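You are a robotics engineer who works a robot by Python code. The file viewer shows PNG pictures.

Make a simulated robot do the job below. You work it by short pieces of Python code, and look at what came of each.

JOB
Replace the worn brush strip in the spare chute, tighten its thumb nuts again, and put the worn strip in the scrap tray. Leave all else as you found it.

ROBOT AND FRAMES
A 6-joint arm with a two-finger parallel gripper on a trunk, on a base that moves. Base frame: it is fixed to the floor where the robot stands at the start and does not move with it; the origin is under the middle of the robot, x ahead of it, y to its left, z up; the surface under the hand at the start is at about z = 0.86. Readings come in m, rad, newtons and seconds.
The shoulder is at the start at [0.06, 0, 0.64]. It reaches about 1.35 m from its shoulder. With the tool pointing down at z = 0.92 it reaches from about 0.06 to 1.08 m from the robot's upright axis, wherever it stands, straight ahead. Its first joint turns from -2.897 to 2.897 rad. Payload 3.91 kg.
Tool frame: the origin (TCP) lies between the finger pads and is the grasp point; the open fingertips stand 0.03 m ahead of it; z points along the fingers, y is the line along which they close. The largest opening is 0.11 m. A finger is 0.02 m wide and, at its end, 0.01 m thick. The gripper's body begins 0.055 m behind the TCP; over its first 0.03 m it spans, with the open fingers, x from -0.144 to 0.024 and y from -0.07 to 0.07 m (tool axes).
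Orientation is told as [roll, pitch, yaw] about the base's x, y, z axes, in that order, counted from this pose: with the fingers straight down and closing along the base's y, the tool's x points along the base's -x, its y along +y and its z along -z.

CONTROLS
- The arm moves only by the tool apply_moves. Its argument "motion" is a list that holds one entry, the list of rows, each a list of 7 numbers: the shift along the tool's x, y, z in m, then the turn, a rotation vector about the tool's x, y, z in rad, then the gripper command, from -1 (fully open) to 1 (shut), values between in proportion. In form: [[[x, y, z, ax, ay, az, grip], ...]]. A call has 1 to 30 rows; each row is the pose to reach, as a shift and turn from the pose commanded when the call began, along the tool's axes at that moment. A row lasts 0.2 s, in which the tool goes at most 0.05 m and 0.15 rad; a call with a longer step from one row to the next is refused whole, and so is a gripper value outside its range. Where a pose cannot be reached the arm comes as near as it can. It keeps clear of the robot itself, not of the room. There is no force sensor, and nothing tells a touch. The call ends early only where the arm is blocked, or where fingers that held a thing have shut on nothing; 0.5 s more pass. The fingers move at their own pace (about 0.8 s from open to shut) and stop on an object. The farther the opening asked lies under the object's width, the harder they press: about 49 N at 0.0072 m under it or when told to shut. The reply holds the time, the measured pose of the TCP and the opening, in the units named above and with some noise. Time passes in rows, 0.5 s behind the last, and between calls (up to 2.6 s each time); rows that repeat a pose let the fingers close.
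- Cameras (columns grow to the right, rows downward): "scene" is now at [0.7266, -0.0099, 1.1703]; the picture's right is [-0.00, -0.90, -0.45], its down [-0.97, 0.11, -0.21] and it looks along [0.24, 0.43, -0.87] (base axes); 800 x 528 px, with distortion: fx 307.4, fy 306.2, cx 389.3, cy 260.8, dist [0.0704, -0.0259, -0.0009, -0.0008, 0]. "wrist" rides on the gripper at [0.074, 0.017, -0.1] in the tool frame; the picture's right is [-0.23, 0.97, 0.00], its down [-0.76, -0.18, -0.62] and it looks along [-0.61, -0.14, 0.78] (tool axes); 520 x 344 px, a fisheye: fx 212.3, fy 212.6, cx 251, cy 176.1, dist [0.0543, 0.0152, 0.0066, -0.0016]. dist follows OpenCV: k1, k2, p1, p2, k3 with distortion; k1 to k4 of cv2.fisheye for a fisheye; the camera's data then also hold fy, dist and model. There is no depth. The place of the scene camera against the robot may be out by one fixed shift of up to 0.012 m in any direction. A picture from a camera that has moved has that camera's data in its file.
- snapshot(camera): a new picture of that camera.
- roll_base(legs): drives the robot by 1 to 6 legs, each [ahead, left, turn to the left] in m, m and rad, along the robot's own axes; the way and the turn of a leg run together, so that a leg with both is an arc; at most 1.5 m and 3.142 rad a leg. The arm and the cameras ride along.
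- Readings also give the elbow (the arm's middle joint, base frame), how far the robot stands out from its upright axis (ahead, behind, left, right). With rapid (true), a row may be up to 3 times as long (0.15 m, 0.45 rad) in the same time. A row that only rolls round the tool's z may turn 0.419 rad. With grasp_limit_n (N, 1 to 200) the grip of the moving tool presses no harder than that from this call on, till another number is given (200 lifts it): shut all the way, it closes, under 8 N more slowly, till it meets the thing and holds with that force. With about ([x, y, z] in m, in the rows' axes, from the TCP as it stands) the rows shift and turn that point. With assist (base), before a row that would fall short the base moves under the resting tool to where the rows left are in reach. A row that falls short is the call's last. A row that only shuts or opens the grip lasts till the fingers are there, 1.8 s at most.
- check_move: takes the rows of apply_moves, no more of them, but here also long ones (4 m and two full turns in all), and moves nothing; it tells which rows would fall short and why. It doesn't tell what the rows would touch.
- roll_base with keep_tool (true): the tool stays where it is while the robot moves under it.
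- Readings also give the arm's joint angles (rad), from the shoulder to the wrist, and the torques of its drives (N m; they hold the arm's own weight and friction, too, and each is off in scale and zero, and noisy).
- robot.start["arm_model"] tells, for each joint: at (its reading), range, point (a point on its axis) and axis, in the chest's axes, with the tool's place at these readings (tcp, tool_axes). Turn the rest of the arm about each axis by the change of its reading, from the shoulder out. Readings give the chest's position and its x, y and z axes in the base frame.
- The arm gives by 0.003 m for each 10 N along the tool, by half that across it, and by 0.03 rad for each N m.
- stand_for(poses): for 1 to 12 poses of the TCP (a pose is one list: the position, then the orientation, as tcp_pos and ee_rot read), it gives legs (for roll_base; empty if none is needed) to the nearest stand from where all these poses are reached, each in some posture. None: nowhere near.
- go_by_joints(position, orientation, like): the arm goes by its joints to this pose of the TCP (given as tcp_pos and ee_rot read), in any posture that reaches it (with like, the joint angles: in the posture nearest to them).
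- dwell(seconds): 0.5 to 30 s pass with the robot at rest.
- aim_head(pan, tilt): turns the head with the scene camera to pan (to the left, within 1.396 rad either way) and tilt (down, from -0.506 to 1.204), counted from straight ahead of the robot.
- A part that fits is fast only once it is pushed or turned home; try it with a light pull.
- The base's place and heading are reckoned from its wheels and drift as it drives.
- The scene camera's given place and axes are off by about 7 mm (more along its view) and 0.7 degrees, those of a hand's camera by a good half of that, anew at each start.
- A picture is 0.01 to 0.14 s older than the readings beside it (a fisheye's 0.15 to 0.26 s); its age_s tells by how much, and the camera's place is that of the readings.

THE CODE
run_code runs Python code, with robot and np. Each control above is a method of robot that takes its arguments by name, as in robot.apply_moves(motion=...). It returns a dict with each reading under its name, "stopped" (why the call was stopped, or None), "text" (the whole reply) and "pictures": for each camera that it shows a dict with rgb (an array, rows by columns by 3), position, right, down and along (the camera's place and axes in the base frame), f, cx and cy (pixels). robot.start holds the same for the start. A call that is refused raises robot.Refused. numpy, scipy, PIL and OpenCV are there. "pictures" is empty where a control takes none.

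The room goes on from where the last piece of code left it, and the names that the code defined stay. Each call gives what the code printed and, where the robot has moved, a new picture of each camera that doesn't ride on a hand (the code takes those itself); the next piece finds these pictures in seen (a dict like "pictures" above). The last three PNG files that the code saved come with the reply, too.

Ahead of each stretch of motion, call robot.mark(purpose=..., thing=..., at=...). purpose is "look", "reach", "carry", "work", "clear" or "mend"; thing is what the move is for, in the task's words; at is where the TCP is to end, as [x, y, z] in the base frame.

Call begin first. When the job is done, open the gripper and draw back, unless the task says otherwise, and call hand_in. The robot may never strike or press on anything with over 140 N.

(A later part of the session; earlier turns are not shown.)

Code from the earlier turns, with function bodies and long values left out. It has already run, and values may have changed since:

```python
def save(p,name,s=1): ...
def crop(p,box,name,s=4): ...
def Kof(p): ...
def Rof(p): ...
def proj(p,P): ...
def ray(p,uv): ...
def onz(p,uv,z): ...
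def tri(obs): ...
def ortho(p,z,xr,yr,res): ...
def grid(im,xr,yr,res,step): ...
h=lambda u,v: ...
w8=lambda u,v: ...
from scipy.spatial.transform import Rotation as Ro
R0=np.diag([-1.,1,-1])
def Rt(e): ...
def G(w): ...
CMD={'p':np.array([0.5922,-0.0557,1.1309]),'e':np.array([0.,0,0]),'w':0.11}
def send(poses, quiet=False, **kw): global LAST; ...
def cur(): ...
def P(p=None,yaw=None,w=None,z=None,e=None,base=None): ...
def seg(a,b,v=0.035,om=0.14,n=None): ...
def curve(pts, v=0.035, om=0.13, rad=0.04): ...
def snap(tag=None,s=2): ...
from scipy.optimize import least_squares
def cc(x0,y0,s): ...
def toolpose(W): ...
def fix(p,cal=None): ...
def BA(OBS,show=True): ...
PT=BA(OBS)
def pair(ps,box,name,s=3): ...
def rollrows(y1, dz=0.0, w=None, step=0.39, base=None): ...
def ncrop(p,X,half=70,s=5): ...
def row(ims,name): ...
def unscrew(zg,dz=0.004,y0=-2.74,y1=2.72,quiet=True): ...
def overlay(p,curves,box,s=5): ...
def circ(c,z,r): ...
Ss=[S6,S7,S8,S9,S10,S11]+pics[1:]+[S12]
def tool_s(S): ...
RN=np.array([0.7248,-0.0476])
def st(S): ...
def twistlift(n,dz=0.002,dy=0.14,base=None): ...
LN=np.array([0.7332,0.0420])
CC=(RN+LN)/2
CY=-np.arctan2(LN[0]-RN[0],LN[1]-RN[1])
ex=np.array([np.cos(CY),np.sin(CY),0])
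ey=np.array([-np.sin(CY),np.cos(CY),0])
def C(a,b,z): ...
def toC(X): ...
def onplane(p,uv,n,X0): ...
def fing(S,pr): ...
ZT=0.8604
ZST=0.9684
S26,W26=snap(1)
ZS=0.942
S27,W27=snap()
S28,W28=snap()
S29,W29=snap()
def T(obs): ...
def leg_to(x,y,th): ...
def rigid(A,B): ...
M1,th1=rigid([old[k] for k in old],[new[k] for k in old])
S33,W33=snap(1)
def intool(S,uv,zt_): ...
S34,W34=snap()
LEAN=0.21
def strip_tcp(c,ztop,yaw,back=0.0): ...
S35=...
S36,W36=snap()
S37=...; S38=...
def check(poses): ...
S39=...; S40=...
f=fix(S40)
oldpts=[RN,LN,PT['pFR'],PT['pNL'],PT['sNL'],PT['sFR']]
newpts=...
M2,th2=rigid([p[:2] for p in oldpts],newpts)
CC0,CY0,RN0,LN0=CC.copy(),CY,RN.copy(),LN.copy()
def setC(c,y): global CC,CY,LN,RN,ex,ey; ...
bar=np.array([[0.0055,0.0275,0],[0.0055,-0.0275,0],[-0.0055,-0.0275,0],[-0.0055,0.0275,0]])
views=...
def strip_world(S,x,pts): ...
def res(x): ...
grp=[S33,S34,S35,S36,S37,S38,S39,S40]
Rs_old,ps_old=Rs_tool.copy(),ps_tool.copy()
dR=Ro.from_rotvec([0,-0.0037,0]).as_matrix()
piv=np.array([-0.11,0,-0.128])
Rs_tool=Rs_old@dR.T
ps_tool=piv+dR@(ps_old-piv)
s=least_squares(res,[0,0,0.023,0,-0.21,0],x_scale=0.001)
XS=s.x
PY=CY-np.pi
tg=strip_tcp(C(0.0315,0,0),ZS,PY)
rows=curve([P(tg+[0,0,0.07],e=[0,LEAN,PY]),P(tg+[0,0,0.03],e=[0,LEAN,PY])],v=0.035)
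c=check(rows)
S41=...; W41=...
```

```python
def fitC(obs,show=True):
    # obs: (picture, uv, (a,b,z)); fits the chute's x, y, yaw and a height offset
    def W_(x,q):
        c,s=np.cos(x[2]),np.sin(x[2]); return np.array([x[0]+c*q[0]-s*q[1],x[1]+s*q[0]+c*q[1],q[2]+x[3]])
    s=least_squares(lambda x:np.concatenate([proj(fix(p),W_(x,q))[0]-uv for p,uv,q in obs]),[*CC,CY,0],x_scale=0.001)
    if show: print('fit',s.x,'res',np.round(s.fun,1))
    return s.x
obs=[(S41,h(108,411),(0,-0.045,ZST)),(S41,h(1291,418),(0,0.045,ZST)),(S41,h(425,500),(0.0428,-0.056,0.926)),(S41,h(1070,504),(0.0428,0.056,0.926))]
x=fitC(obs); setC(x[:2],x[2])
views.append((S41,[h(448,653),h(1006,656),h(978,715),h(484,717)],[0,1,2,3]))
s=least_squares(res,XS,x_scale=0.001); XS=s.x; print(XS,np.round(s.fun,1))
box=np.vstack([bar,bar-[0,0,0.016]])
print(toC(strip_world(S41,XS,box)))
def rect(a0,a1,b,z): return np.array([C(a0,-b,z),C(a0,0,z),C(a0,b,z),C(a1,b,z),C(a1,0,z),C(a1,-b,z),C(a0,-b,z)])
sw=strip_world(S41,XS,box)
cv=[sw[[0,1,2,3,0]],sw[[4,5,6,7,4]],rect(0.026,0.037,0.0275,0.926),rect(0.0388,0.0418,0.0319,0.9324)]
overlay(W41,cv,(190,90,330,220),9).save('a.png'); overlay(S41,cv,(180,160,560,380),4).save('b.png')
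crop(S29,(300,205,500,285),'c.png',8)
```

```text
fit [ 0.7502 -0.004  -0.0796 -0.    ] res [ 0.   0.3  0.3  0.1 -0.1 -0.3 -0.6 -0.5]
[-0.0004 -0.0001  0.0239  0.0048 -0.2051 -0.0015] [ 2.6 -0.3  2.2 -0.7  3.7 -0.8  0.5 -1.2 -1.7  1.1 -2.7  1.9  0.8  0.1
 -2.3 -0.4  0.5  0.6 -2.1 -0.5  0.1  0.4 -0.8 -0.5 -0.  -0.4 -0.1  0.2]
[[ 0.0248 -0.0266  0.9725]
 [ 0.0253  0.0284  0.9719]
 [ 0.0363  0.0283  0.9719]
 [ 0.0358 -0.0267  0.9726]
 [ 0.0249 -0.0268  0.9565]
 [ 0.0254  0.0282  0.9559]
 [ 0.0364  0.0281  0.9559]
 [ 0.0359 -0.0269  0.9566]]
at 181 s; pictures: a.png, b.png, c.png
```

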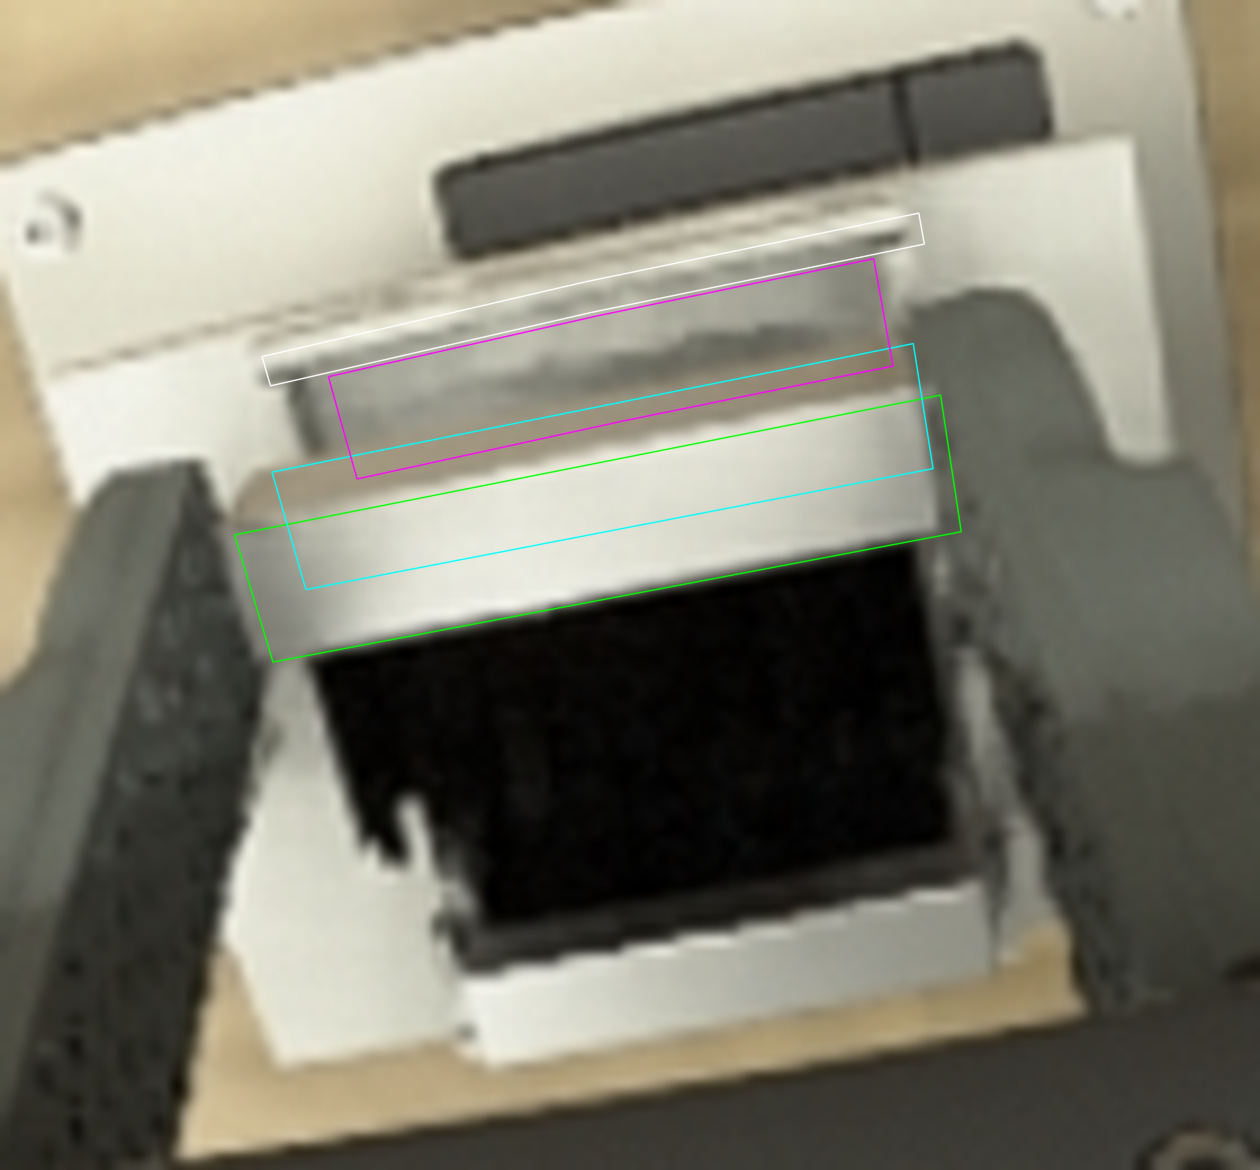

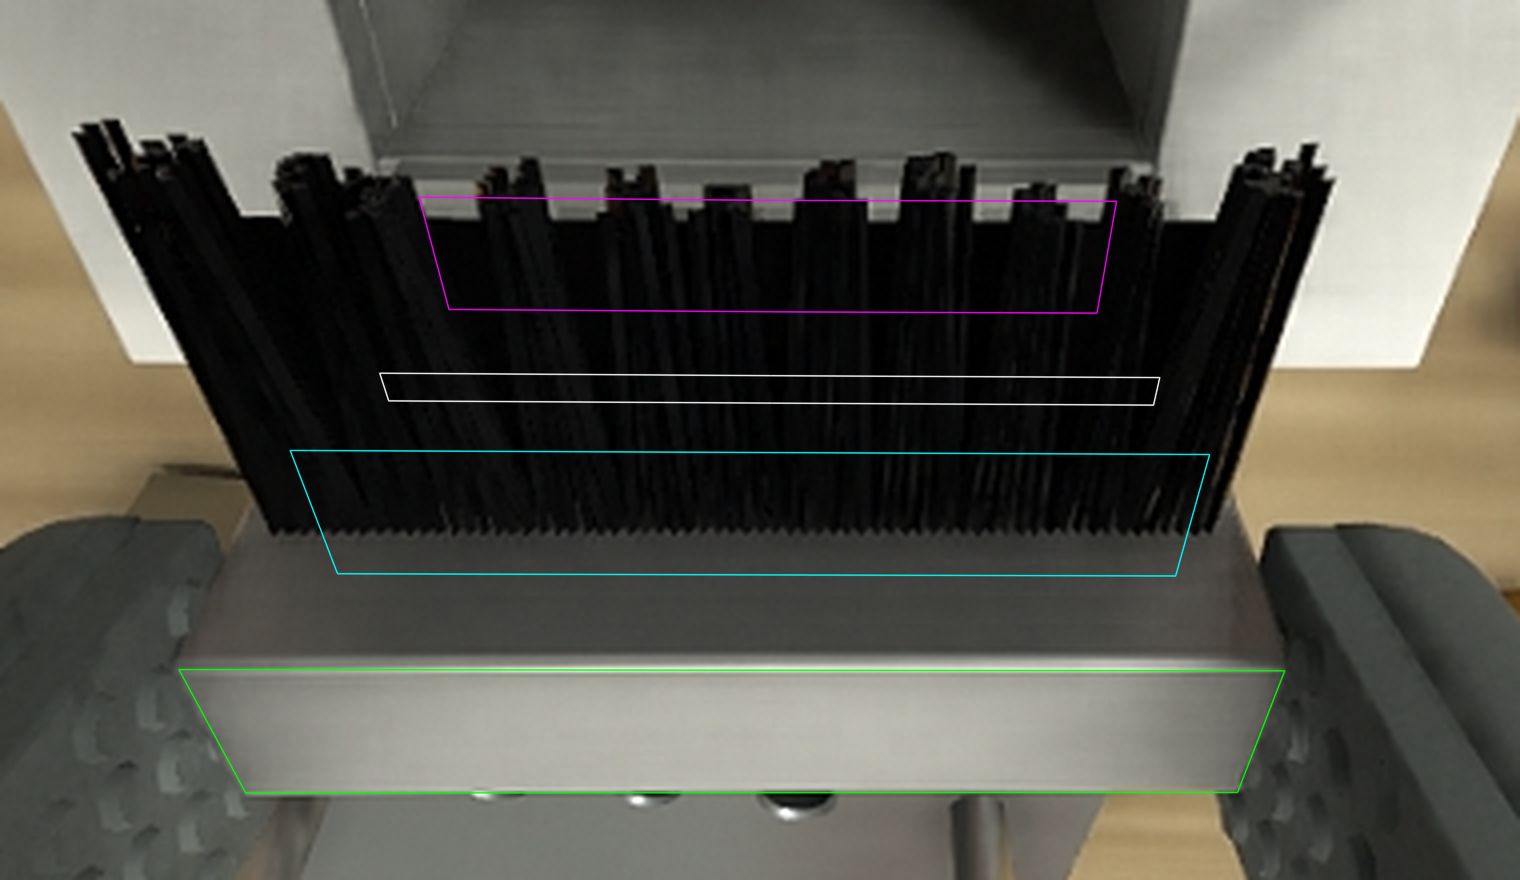

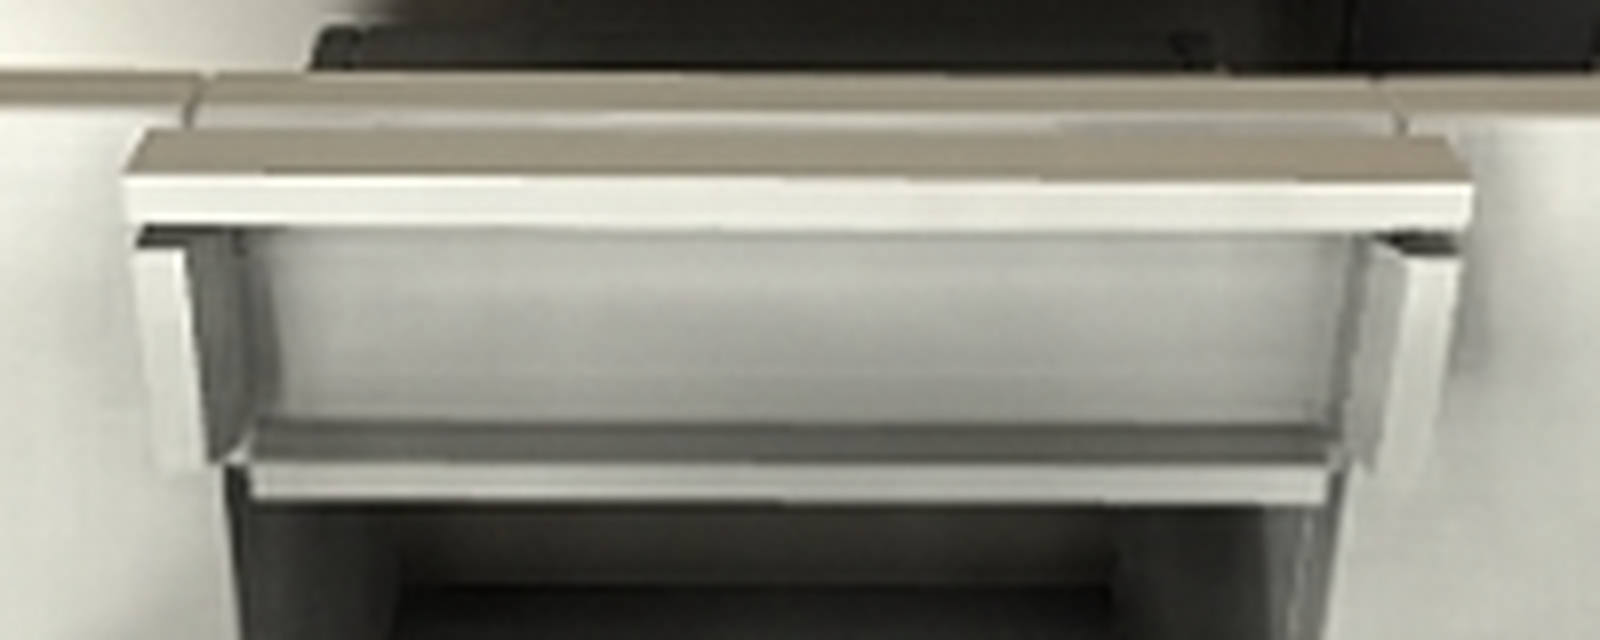

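```python
def strip_err(S):
    c=toC(strip_world(S,XS,box)); b_=c[4:].mean(0)
    yawerr=((c[1]+c[2])[0]-(c[0]+c[3])[0])/2/0.055; rollerr=((c[1]+c[2])[2]-(c[0]+c[3])[2])/2/0.055
    print('strip bottom centre',b_,'yaw+',round(yawerr,4),'roll',round(rollerr,4)); return b_,yawerr,rollerr
b_,ye,re=strip_err(S41)
g=cur(); g[:3]+=(0.0315-b_[0])*ex-0.7*b_[1]*ey; g[2]+=0.934-b_[2]+0.0003; g[3]+=-0.007; g[5]+=0.007
r=send([P(z=g[2]+0.012,base=g),P(z=g[2]+0.004,base=g),g]); S42,W42=snap(); st(S42); b_,ye,re=strip_err(S42)
if abs(b_[0]-0.0315)<0.0012 and abs(b_[1])<0.0013:
    g=cur(); g[:3]+=0.7*(0.0315-b_[0])*ex-0.7*b_[1]*ey; z0=g[2]; dz=0.9248-b_[2]
    r=send([P(z=z0+dz*k/4,base=g) for k in (1,2,3,4)]); S43,W43=snap(1); st(S43); strip_err(S43)
```

```text
strip bottom centre [0.0306 0.0007 0.9562] yaw+ 0.0099 roll -0.012
t 182.1 stop None tcp [0.7773, -0.0089, 0.9717] rot [-0.001, 0.209, 3.064] w 0.0545 err [ 0.0002 -0.0021 -0.0011] 
   q [0.052, 0.199, 0.0, 1.52, 0.099, 1.232, 2.658] tau [-0.34, -39.38, -0.92, -20.1, 0.01, -0.27, -0.13]
tool [ 0.7765 -0.0081  0.9734] [-0.0024  0.2104  3.0629] tip [ 0.7815 -0.0084  0.95  ] cmd-tool [ 0.0005  0.0013 -0.0007]
strip bottom centre [ 0.0312 -0.0018  0.934 ] yaw+ 0.0006 roll -0.0023
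at 182 s; pictures: scene
```

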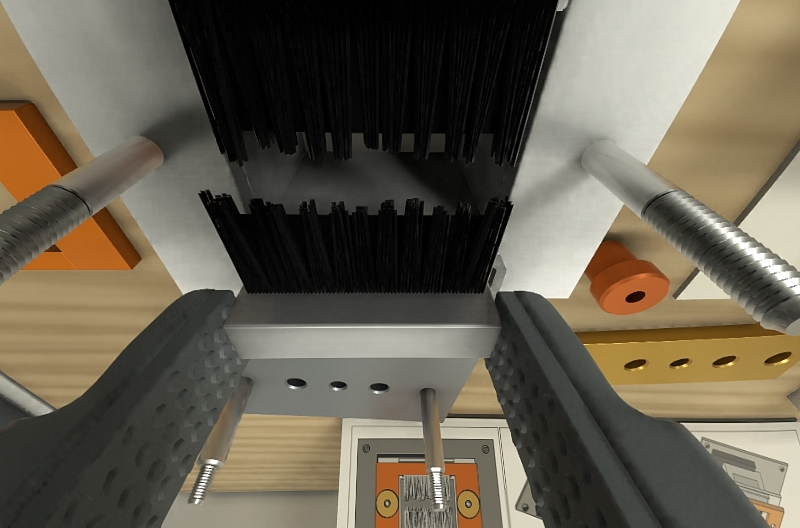

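```python
g=cur(); g[:3]+=0.0011*ey+0.0003*ex
r=send([g]); S42,W42=snap(); st(S42); b_,ye,re=strip_err(S42)
if abs(b_[0]-0.0315)<0.0012 and abs(b_[1])<0.0013:
    g=cur(); g[:3]+=0.3*(0.0315-b_[0])*ex-0.3*b_[1]*ey; z0=g[2]; dz=0.9248-b_[2]
    r=send([P(z=z0+dz*k/4,base=g) for k in (1,2,3,4)]); S43,W43=snap(1); st(S43); strip_err(S43)
```

```text
t 182.6 stop None tcp [0.7764, -0.0067, 0.9727] rot [-0.001, 0.209, 3.064] w 0.0545 err [-0.001  -0.001  -0.0001] 
   q [0.051, 0.197, 0.0, 1.522, 0.099, 1.23, 2.66] tau [-0.83, -39.47, -0.78, -19.97, 0.04, -0.25, -0.09]
tool [ 0.7763 -0.0066  0.973 ] [-0.0018  0.2104  3.0628] tip [ 0.7813 -0.0069  0.9496] cmd-tool [ 0.0011  0.0009 -0.0003]
strip bottom centre [ 0.0309 -0.0004  0.9336] yaw+ 0.0008 roll -0.0028
t 183.6 stop None tcp [0.7771, -0.0054, 0.9675] rot [-0.006, 0.214, 3.062] w 0.0545 err [-0.0005  0.0002  0.0035] 
   q [0.052, 0.197, 0.0, 1.532, 0.105, 1.22, 2.656] tau [0.15, -34.2, -0.72, -15.39, -0.39, 0.31, -0.2]
tool [ 0.7761 -0.0065  0.9684] [-0.0047  0.2136  3.0618] tip [ 0.7811 -0.0068  0.945 ] cmd-tool [ 0.0016  0.0009 -0.0044]
strip bottom centre [ 0.0307 -0.0002  0.929 ] yaw+ 0.0012 roll -0.0001
at 184 s; pictures: scene, s.png, w.png
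```

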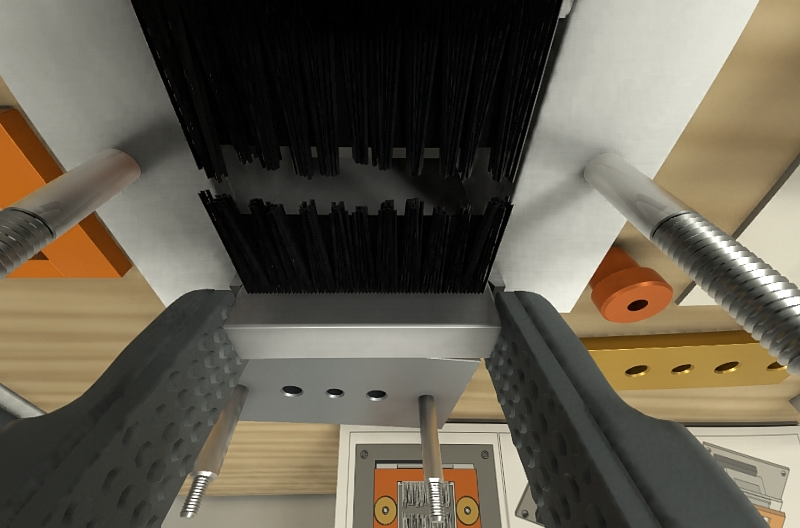

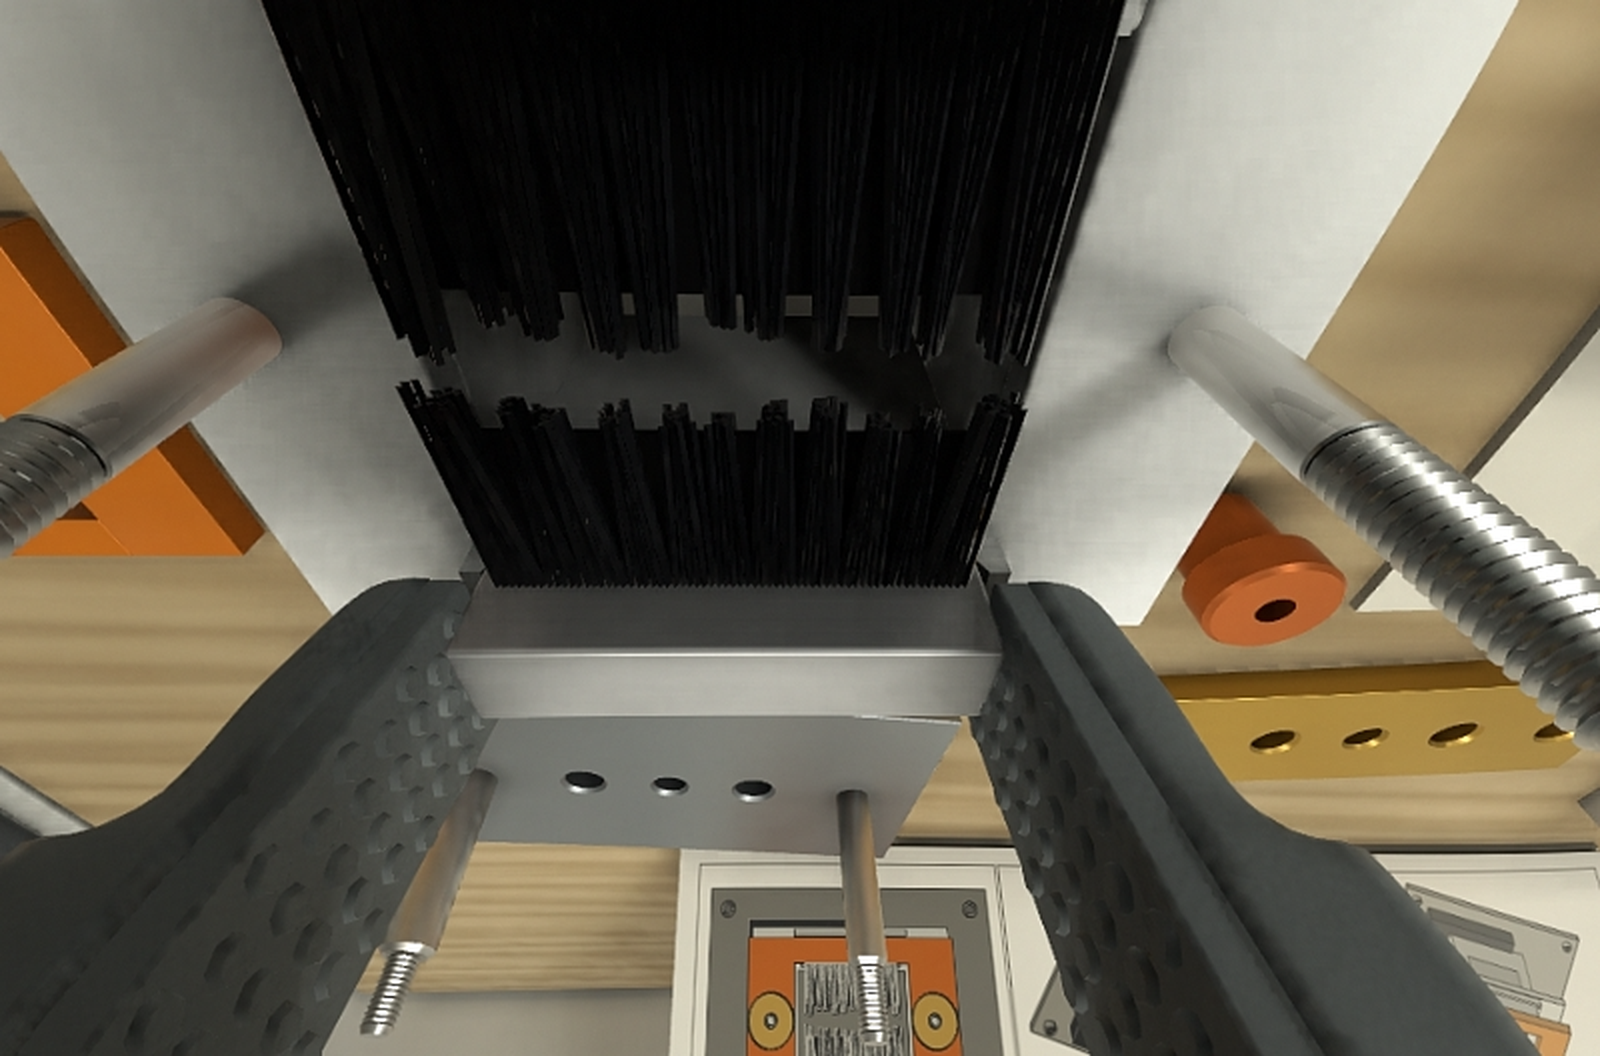

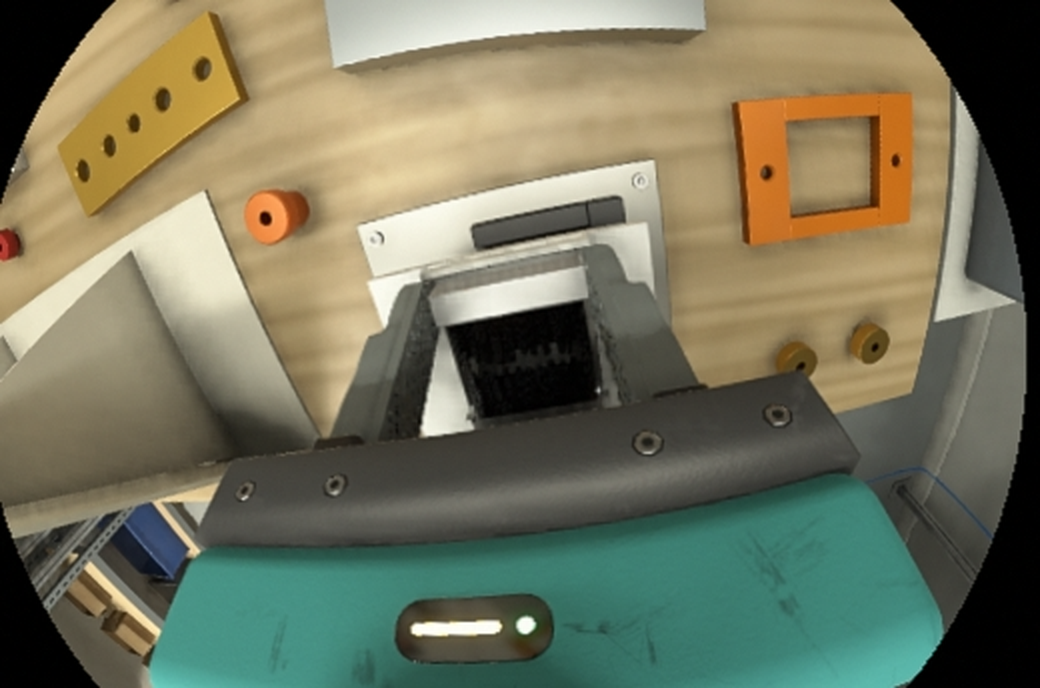

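```python
robot.mark(purpose="work", thing="new brush strip", at=list(map(float,tg)))
g=cur(); g[:3]+=0.0006*ex
r=send([P(z=0.9685,base=g),P(z=0.968,base=g),P(z=0.9665,base=g),P(z=0.965,base=g),P(z=0.9638,base=g)])
S44,W44=snap(); st(S44); strip_err(S44); save(W44,'w.png',2)
```

```text
t 184.7 stop None tcp [0.7782, -0.0066, 0.9662] rot [-0.004, 0.214, 3.062] w 0.0545 err [-0.     -0.0009  0.0024] 
   q [0.052, 0.199, 0.0, 1.532, 0.105, 1.216, 2.658] tau [1.04, -37.22, -0.87, -17.81, -0.53, 0.43, -0.23]
tool [ 0.7774 -0.0067  0.9664] [-0.0042  0.214   3.0612] tip [ 0.7824 -0.007   0.943 ] cmd-tool [ 0.0009  0.0011 -0.0026]
strip bottom centre [ 0.032  -0.0004  0.927 ] yaw+ 0.0019 roll -0.0005
at 185 s; pictures: scene, w.png
```

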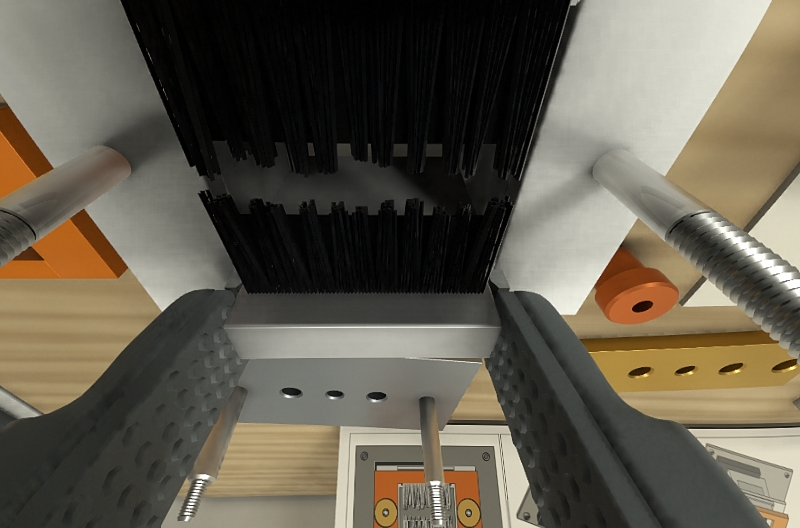

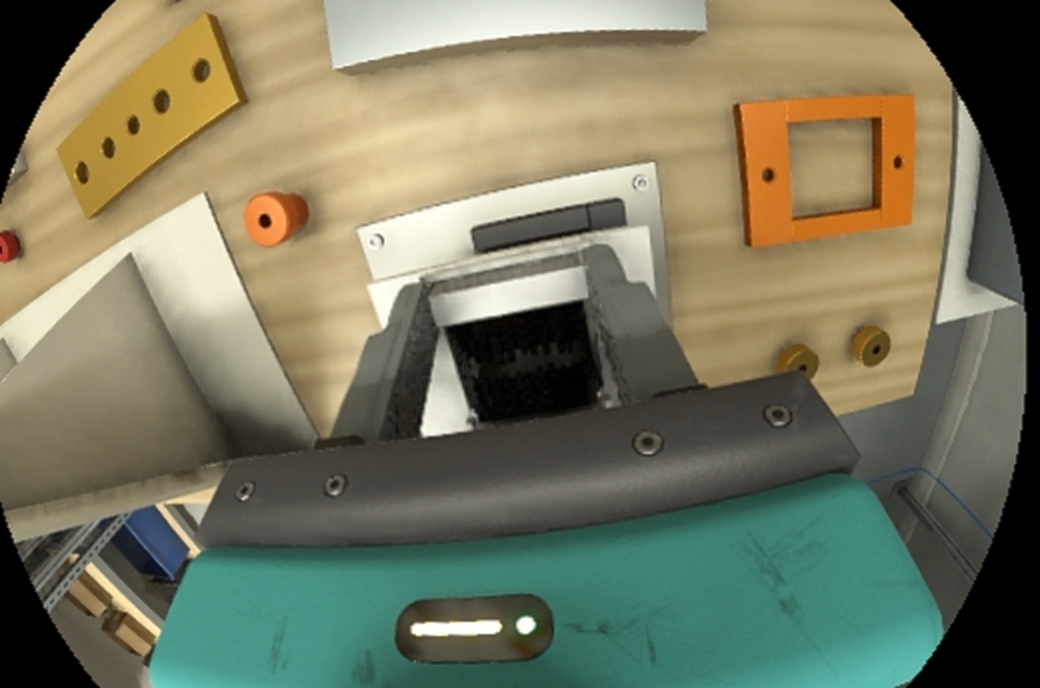

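```python
robot.mark(purpose="clear", thing="new brush strip", at=[*CC,1.02])
r=send([P(z=0.9658),P(z=0.9658,w=0.068)])
S45,W45=snap(); st(S45)
r=send(curve([P(z=1.012),P(C(0.02,-0.01,1.03),e=[0,0.08,PY+0.25],w=0.075)],v=0.03,rad=0.01))
S46,W46=snap(1); st(S46)
row([overlay(p,[rect(0.026,0.037,0.0275,ZS)],(190,260,540,380),2) for p in (S44,S45)],'a.png')
```

```text
t 185.4 stop None tcp [0.7763, -0.0067, 0.9665] rot [0.004, 0.213, 3.062] w 0.0677 err [-0.0019 -0.001   0.0007] 
   q [0.051, 0.197, 0.0, 1.534, 0.096, 1.215, 2.66] tau [-1.25, -38.73, -1.13, -20.12, 0.05, -0.09, -0.15]
tool [ 0.776  -0.0072  0.9672] [0.0035 0.2127 3.0624] tip [ 0.7811 -0.0077  0.9437] cmd-tool [ 0.0022  0.0016 -0.0014]
t 186.9 stop None tcp [0.7686, -0.016, 1.0307] rot [0.007, 0.078, -2.98] w 0.0737 err [-0.0008 -0.0004  0.0007] 
   q [0.054, 0.236, 0.0, 1.36, 0.045, 1.478, 2.438] tau [-0.9, -40.71, -0.6, -20.0, 0.02, 0.03, -0.14]
tool [ 0.7679 -0.0152  1.031 ] [ 0.0059  0.0786 -2.9798] tip [ 0.7698 -0.015   1.007 ] cmd-tool [ 0.0015 -0.0004 -0.001 ]
at 187 s; pictures: scene, s.png, w.png, a.png
```

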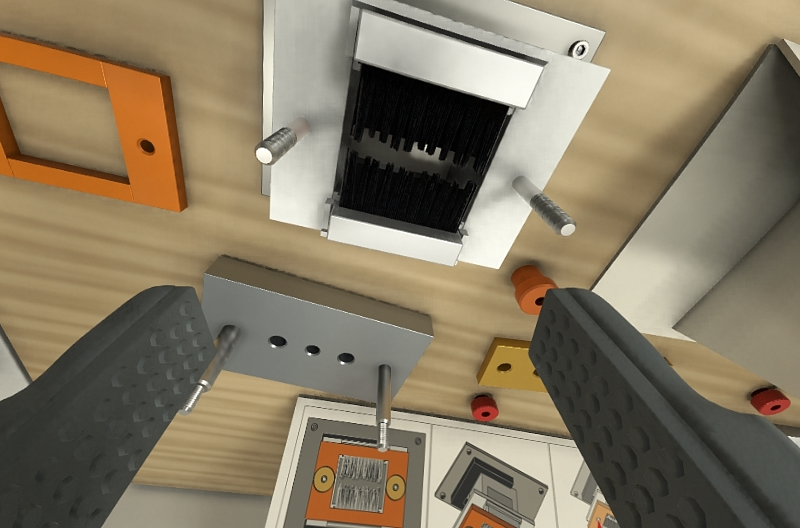

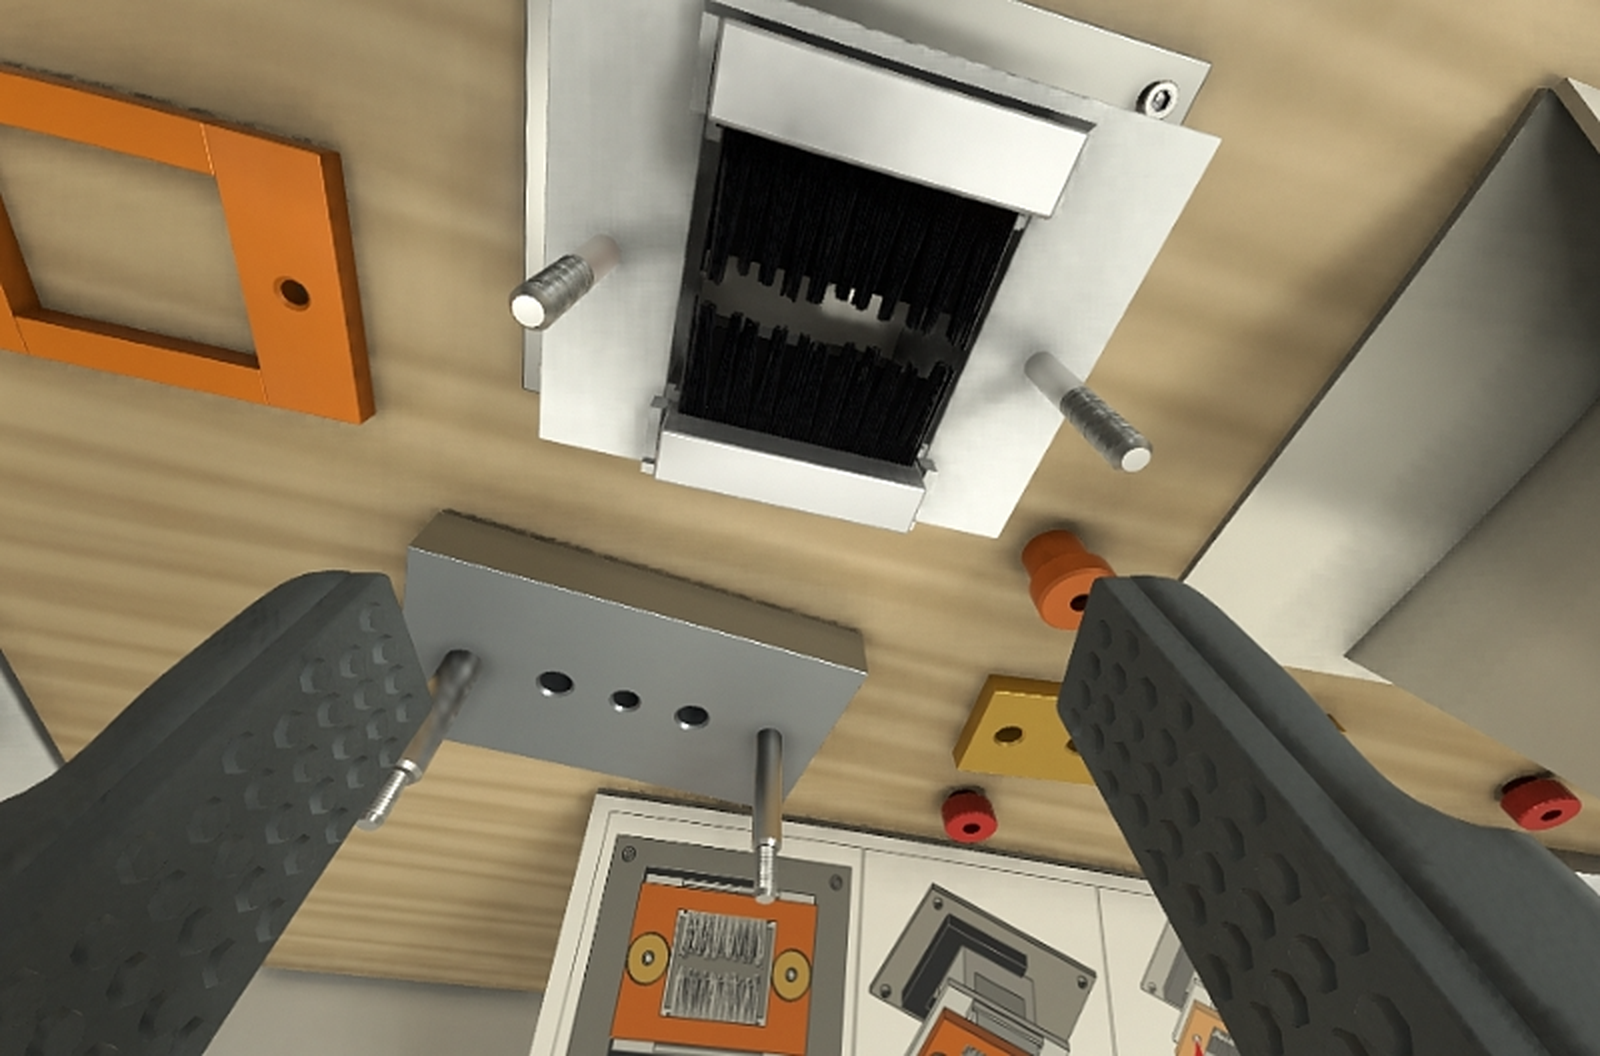

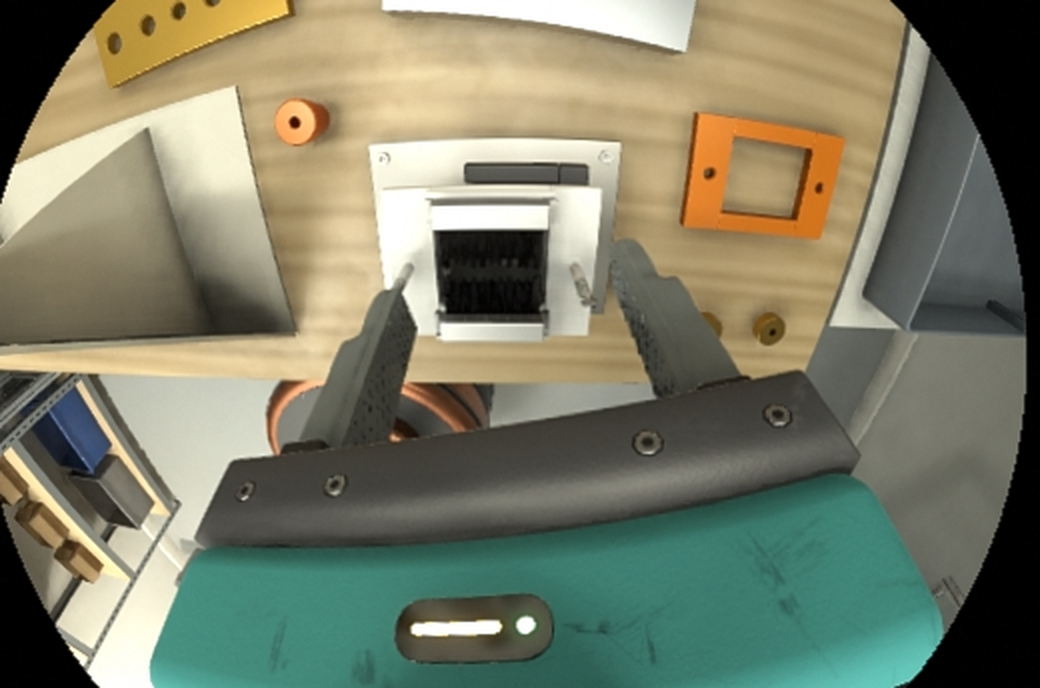

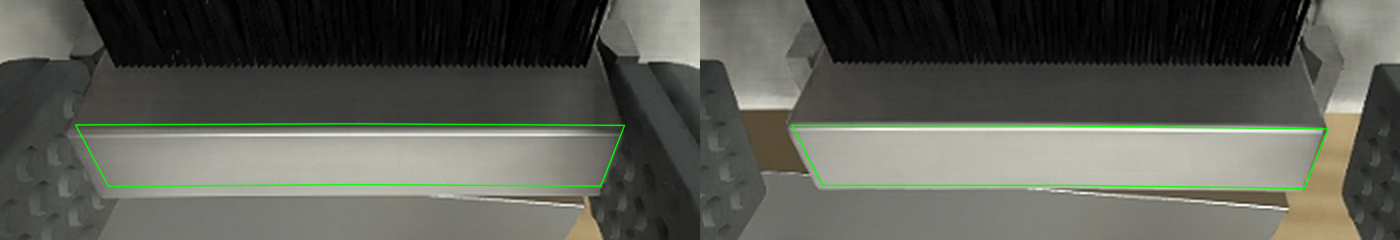

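```python
overlay(S46,[rect(0.026,0.037,0.0275,ZS),rect(-0.026,-0.037,0.0275,ZS),circ(RN,ZST,0.002),circ(LN,ZST,0.002)],(240,0,620,280),4).save('a.png')
obs+=[(S46,h(528,311),(0,-0.045,ZST)),(S46,h(1135,459),(0,0.045,ZST)),(S46,h(540,437),(0.0428,-0.056,0.926)),(S46,h(997,538),(0.0428,0.056,0.926)),(S46,h(1221,139),(-0.0428,0.056,0.926))]
x=fitC(obs)
ZFT=ZT+0.009
f=fix(S46); fw=fix(W46)
cA=onz(f,h(320,154),ZFT); cB=onz(f,h(361,423),ZFT); hL=onz(f,h(291,294),ZFT); print(cA,cB,hL,np.linalg.norm(cA-cB), onz(fw,h(710,173),ZFT),onz(fw,h(820,188),ZFT))
FY=np.arctan2(*(cB-cA)[[1,0]]); FC=(cA+cB)[:2]/2-0.058*np.array([-np.sin(FY),np.cos(FY)]); print(FC,FY,M2([0.7599,-0.1916]))
robot.mark(purpose="reach", thing="clamp frame of the spare chute", at=[*FC,0.892])
rows=curve([P([FC[0],FC[1]+0.03,1.02],e=[0,0,FY-np.pi/2-0.25],w=0.092),P([*FC,0.93],e=[0,0,FY-np.pi/2],w=0.092)],om=0.145,rad=0.03)
c=check(rows); print(c)
if 'every row' in c:
    r=send(rows); S47,W47=snap(); st(S47); save(S47,'s.png',2)
```

```text
fit [ 0.7502 -0.0041 -0.0782 -0.0001] res [ 0.1  0.4  0.1 -0.5  0.1 -0.3 -0.6 -0.8 -0.1 -0.   0.3  0.4 -0.9  0.2
  0.1  0.3  0.5  0.6]
[ 0.7495 -0.1314  0.8694] [ 0.8242 -0.1368  0.8694] [ 0.7865 -0.1475  0.8694] 0.07493180537043082 [ 0.7879 -0.1476  0.8694] [ 0.7827 -0.2381  0.8694]
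[ 0.7827 -0.192 ] -0.0715825203767355 [ 0.784  -0.1925]
every row is in reach
t 190.3 stop None tcp [0.7792, -0.1925, 0.931] rot [0.006, -0.005, -1.653] w 0.0916 err [-0.0035 -0.0005  0.001 ] 
   q [0.215, 0.461, 0.0, 1.211, 0.0, 1.457, 0.953] tau [-0.92, -54.27, -0.7, -20.02, -0.17, 0.03, -0.1]
tool [ 0.7792 -0.1932  0.9321] [ 0.0055 -0.0049 -1.652 ] tip [ 0.7793 -0.1934  0.9081] cmd-tool [ 0.0035  0.0013 -0.0021]
at 190 s; pictures: scene, a.png, s.png
```

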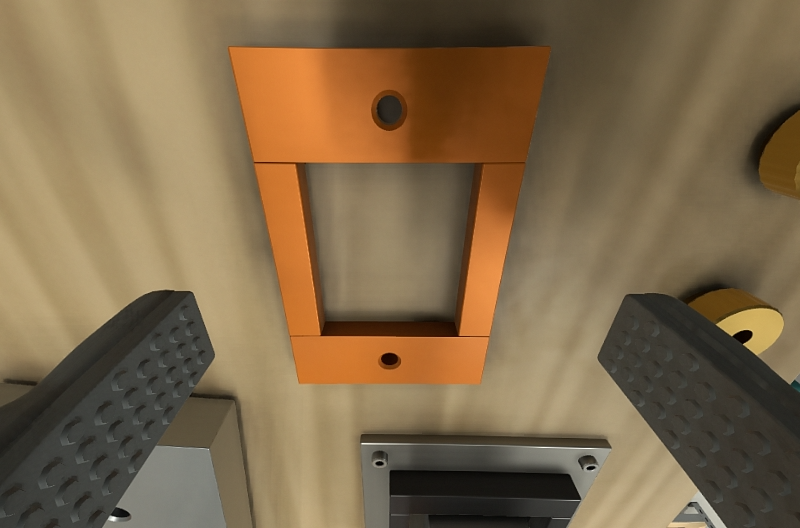

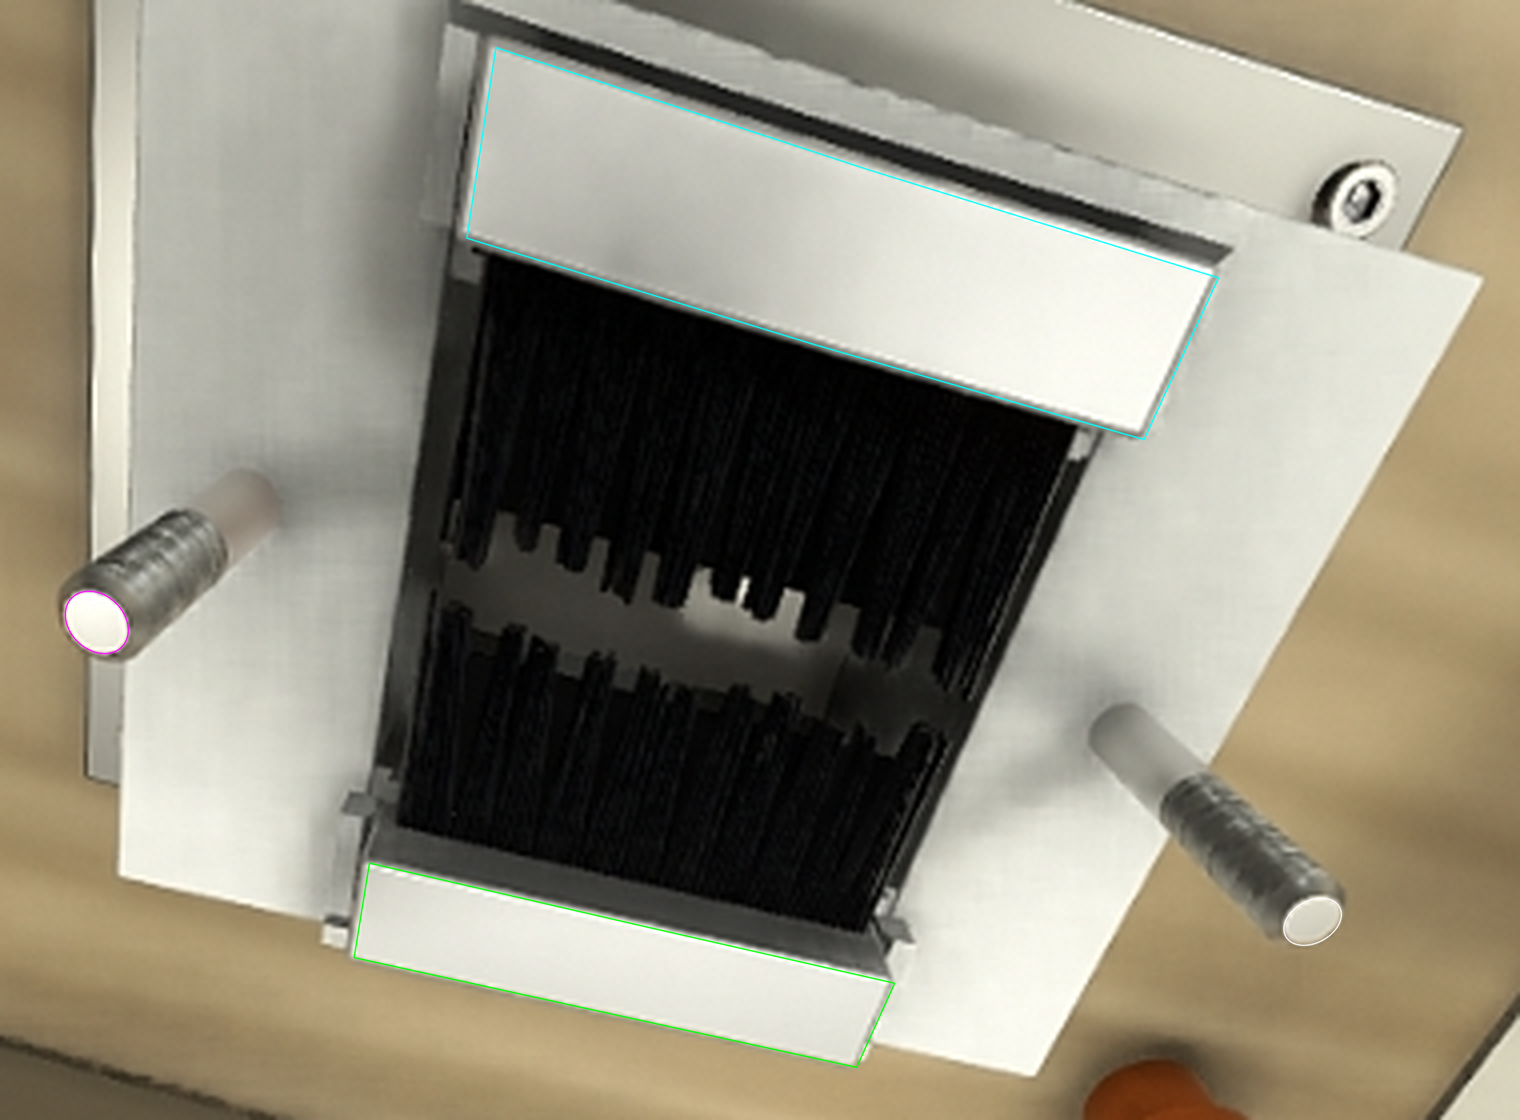

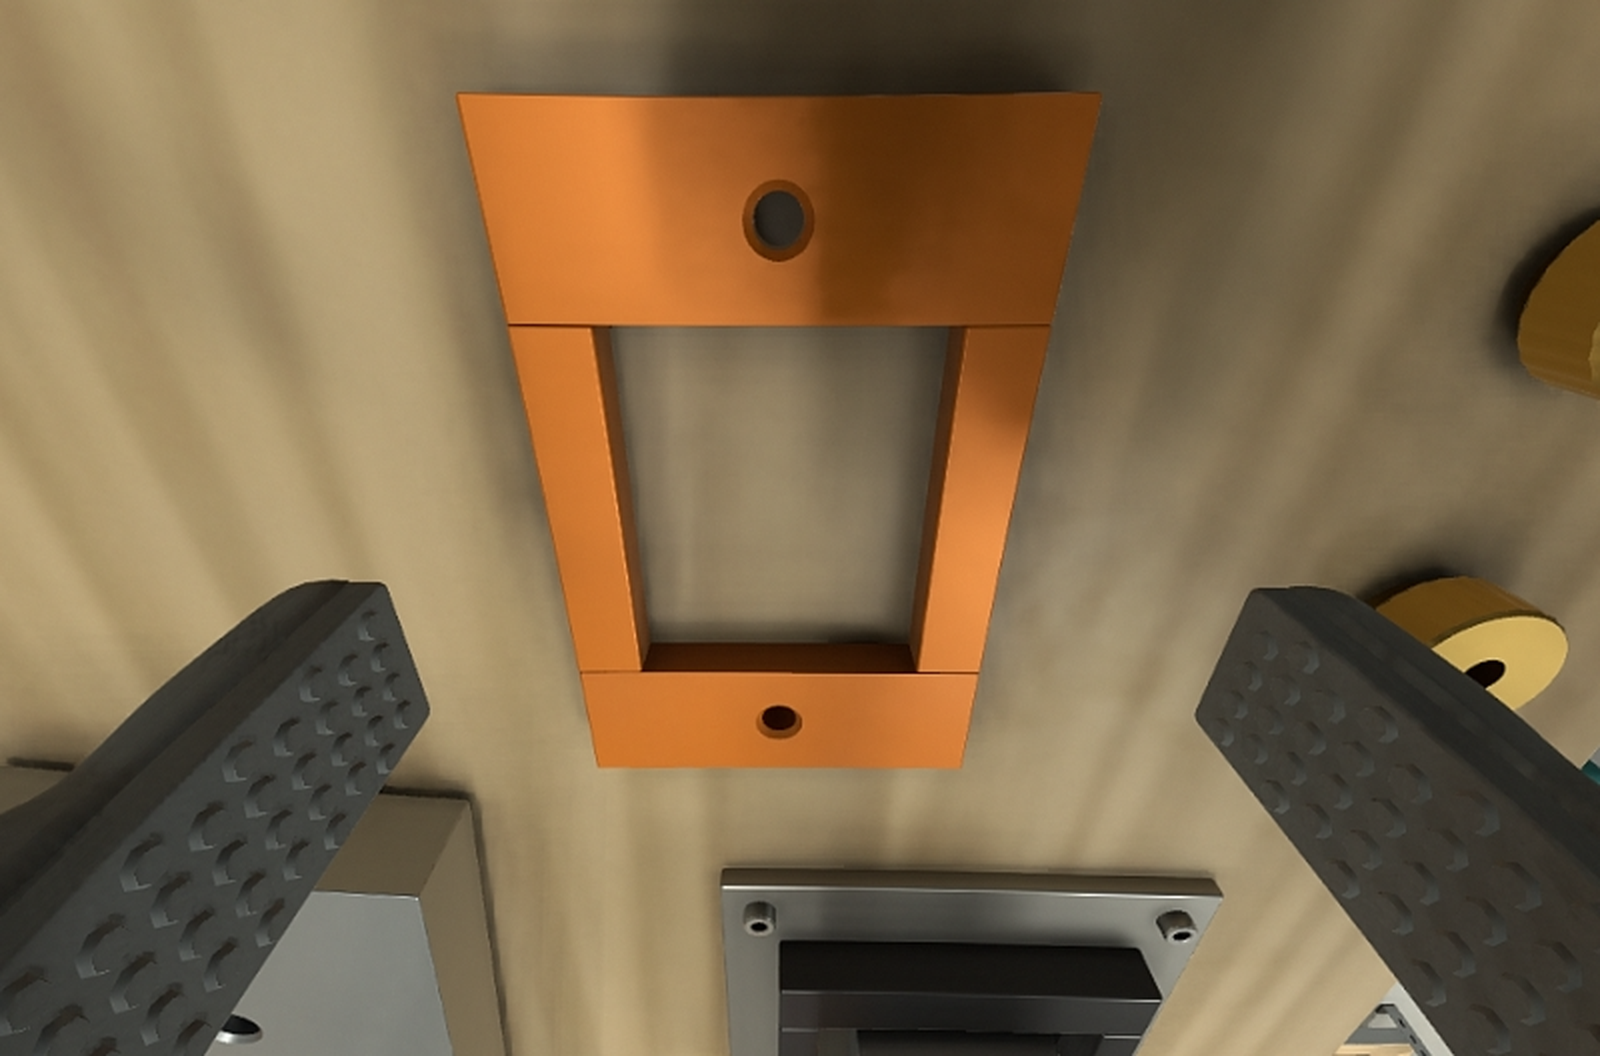

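```python
setC(x[:2],x[2])
t,e=tool_s(S47); CMD['p']=CMD['p']-[0.0026,0.0009,-0.0015]; CMD['e']=CMD['e']+[0.005,-0.004,-0.009]
f=fix(S47); cs=np.array([onz(f,h(*uv),ZFT) for uv in ((457,94),(1102,94),(962,767),(597,767))]); print(cs)
hs=np.array([onz(f,h(*uv),ZFT) for uv in ((778.5,221),(779,722))]); print(hs)
FC=cs.mean(0)[:2]; d=(cs[2]+cs[3]-cs[0]-cs[1])/2; FY=np.arctan2(d[1],d[0])-np.pi/2; print(FC,FY,np.linalg.norm(d),np.linalg.norm(cs[0]-cs[1]))
tg=np.array([*FC,0.8922])
r=send(curve([P(tg,e=[0,0,FY-np.pi/2])],v=0.02)); S48,W48=snap(); t,e=st(S48)
d=tg-t; g=cur(); rows=[]
if np.abs(d).max()<0.004:
    if np.abs(d).max()>0.0012: g[:3]+=0.6*d; rows.append(g.copy())
    g[6]=0; rows.append(g)
    r=send(rows); S49,W49=snap(); tF,eF=st(S49)
    robot.mark(purpose="carry", thing="clamp frame of the spare chute", at=[*CC,0.974])
    off=np.array([*FC,ZT])-tF; print(off)
    if r['grip_width']>0.07:
        r=send(curve([P(z=1.02),P(CC-off[:2],z=1.025,yaw=CY-np.pi/2),P(CC-off[:2],z=1.005,yaw=CY-np.pi/2)],v=0.03,rad=0.025))
        S50,W50=snap(1); st(S50)
```

```text
[[ 0.8166 -0.2524  0.8694]
 [ 0.7417 -0.2469  0.8694]
 [ 0.7498 -0.1323  0.8694]
 [ 0.8253 -0.1374  0.8694]]
[[ 0.7801 -0.237   0.8694]
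 [ 0.7867 -0.1474  0.8694]]
[ 0.7834 -0.1922] -0.073584881431767 0.11504640701563022 0.07512694767695062
t 191.3 stop None tcp [0.784, -0.1918, 0.8922] rot [-0.005, -0.004, -1.645] w 0.0916 err [0.0006 0.0004 0.    ] 
   q [0.209, 0.473, 0.0, 1.26, -0.005, 1.401, 0.949] tau [-0.36, -55.3, -1.01, -19.51, -0.14, -0.12, -0.11]
tool [ 0.7839 -0.1927  0.8932] [-0.0034 -0.0038 -1.6432] tip [ 0.7838 -0.1928  0.8692] cmd-tool [-0.0005  0.0005 -0.001 ]
t 192.2 stop None tcp [0.784, -0.1919, 0.8923] rot [-0.005, -0.004, -1.645] w 0.0752 err [0.0006 0.0003 0.0001] 
   q [0.209, 0.475, 0.0, 1.26, -0.005, 1.403, 0.949] tau [-0.26, -53.39, -0.67, -18.3, -0.25, -0.34, -0.08]
tool [ 0.784  -0.1928  0.8934] [-0.0036 -0.0032 -1.6433] tip [ 0.7839 -0.1929  0.8694] cmd-tool [-0.0006  0.0006 -0.0012]
[-0.0006  0.0006 -0.033 ]
t 196.0 stop None tcp [0.7493, -0.0059, 1.0075] rot [-0.005, -0.004, -1.645] w 0.0752 err [-0.0015 -0.0013  0.0025] 
   q [0.042, 0.222, 0.0, 1.419, -0.005, 1.499, 1.117] tau [0.06, -40.92, -1.04, -20.69, -0.19, 0.05, -0.17]
tool [ 0.7501 -0.0058  1.0075] [-0.0045 -0.0027 -1.6434] tip [ 0.75   -0.0059  0.9835] cmd-tool [ 0.0007  0.0012 -0.0025]
at 196 s; pictures: scene, s.png, w.png
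```

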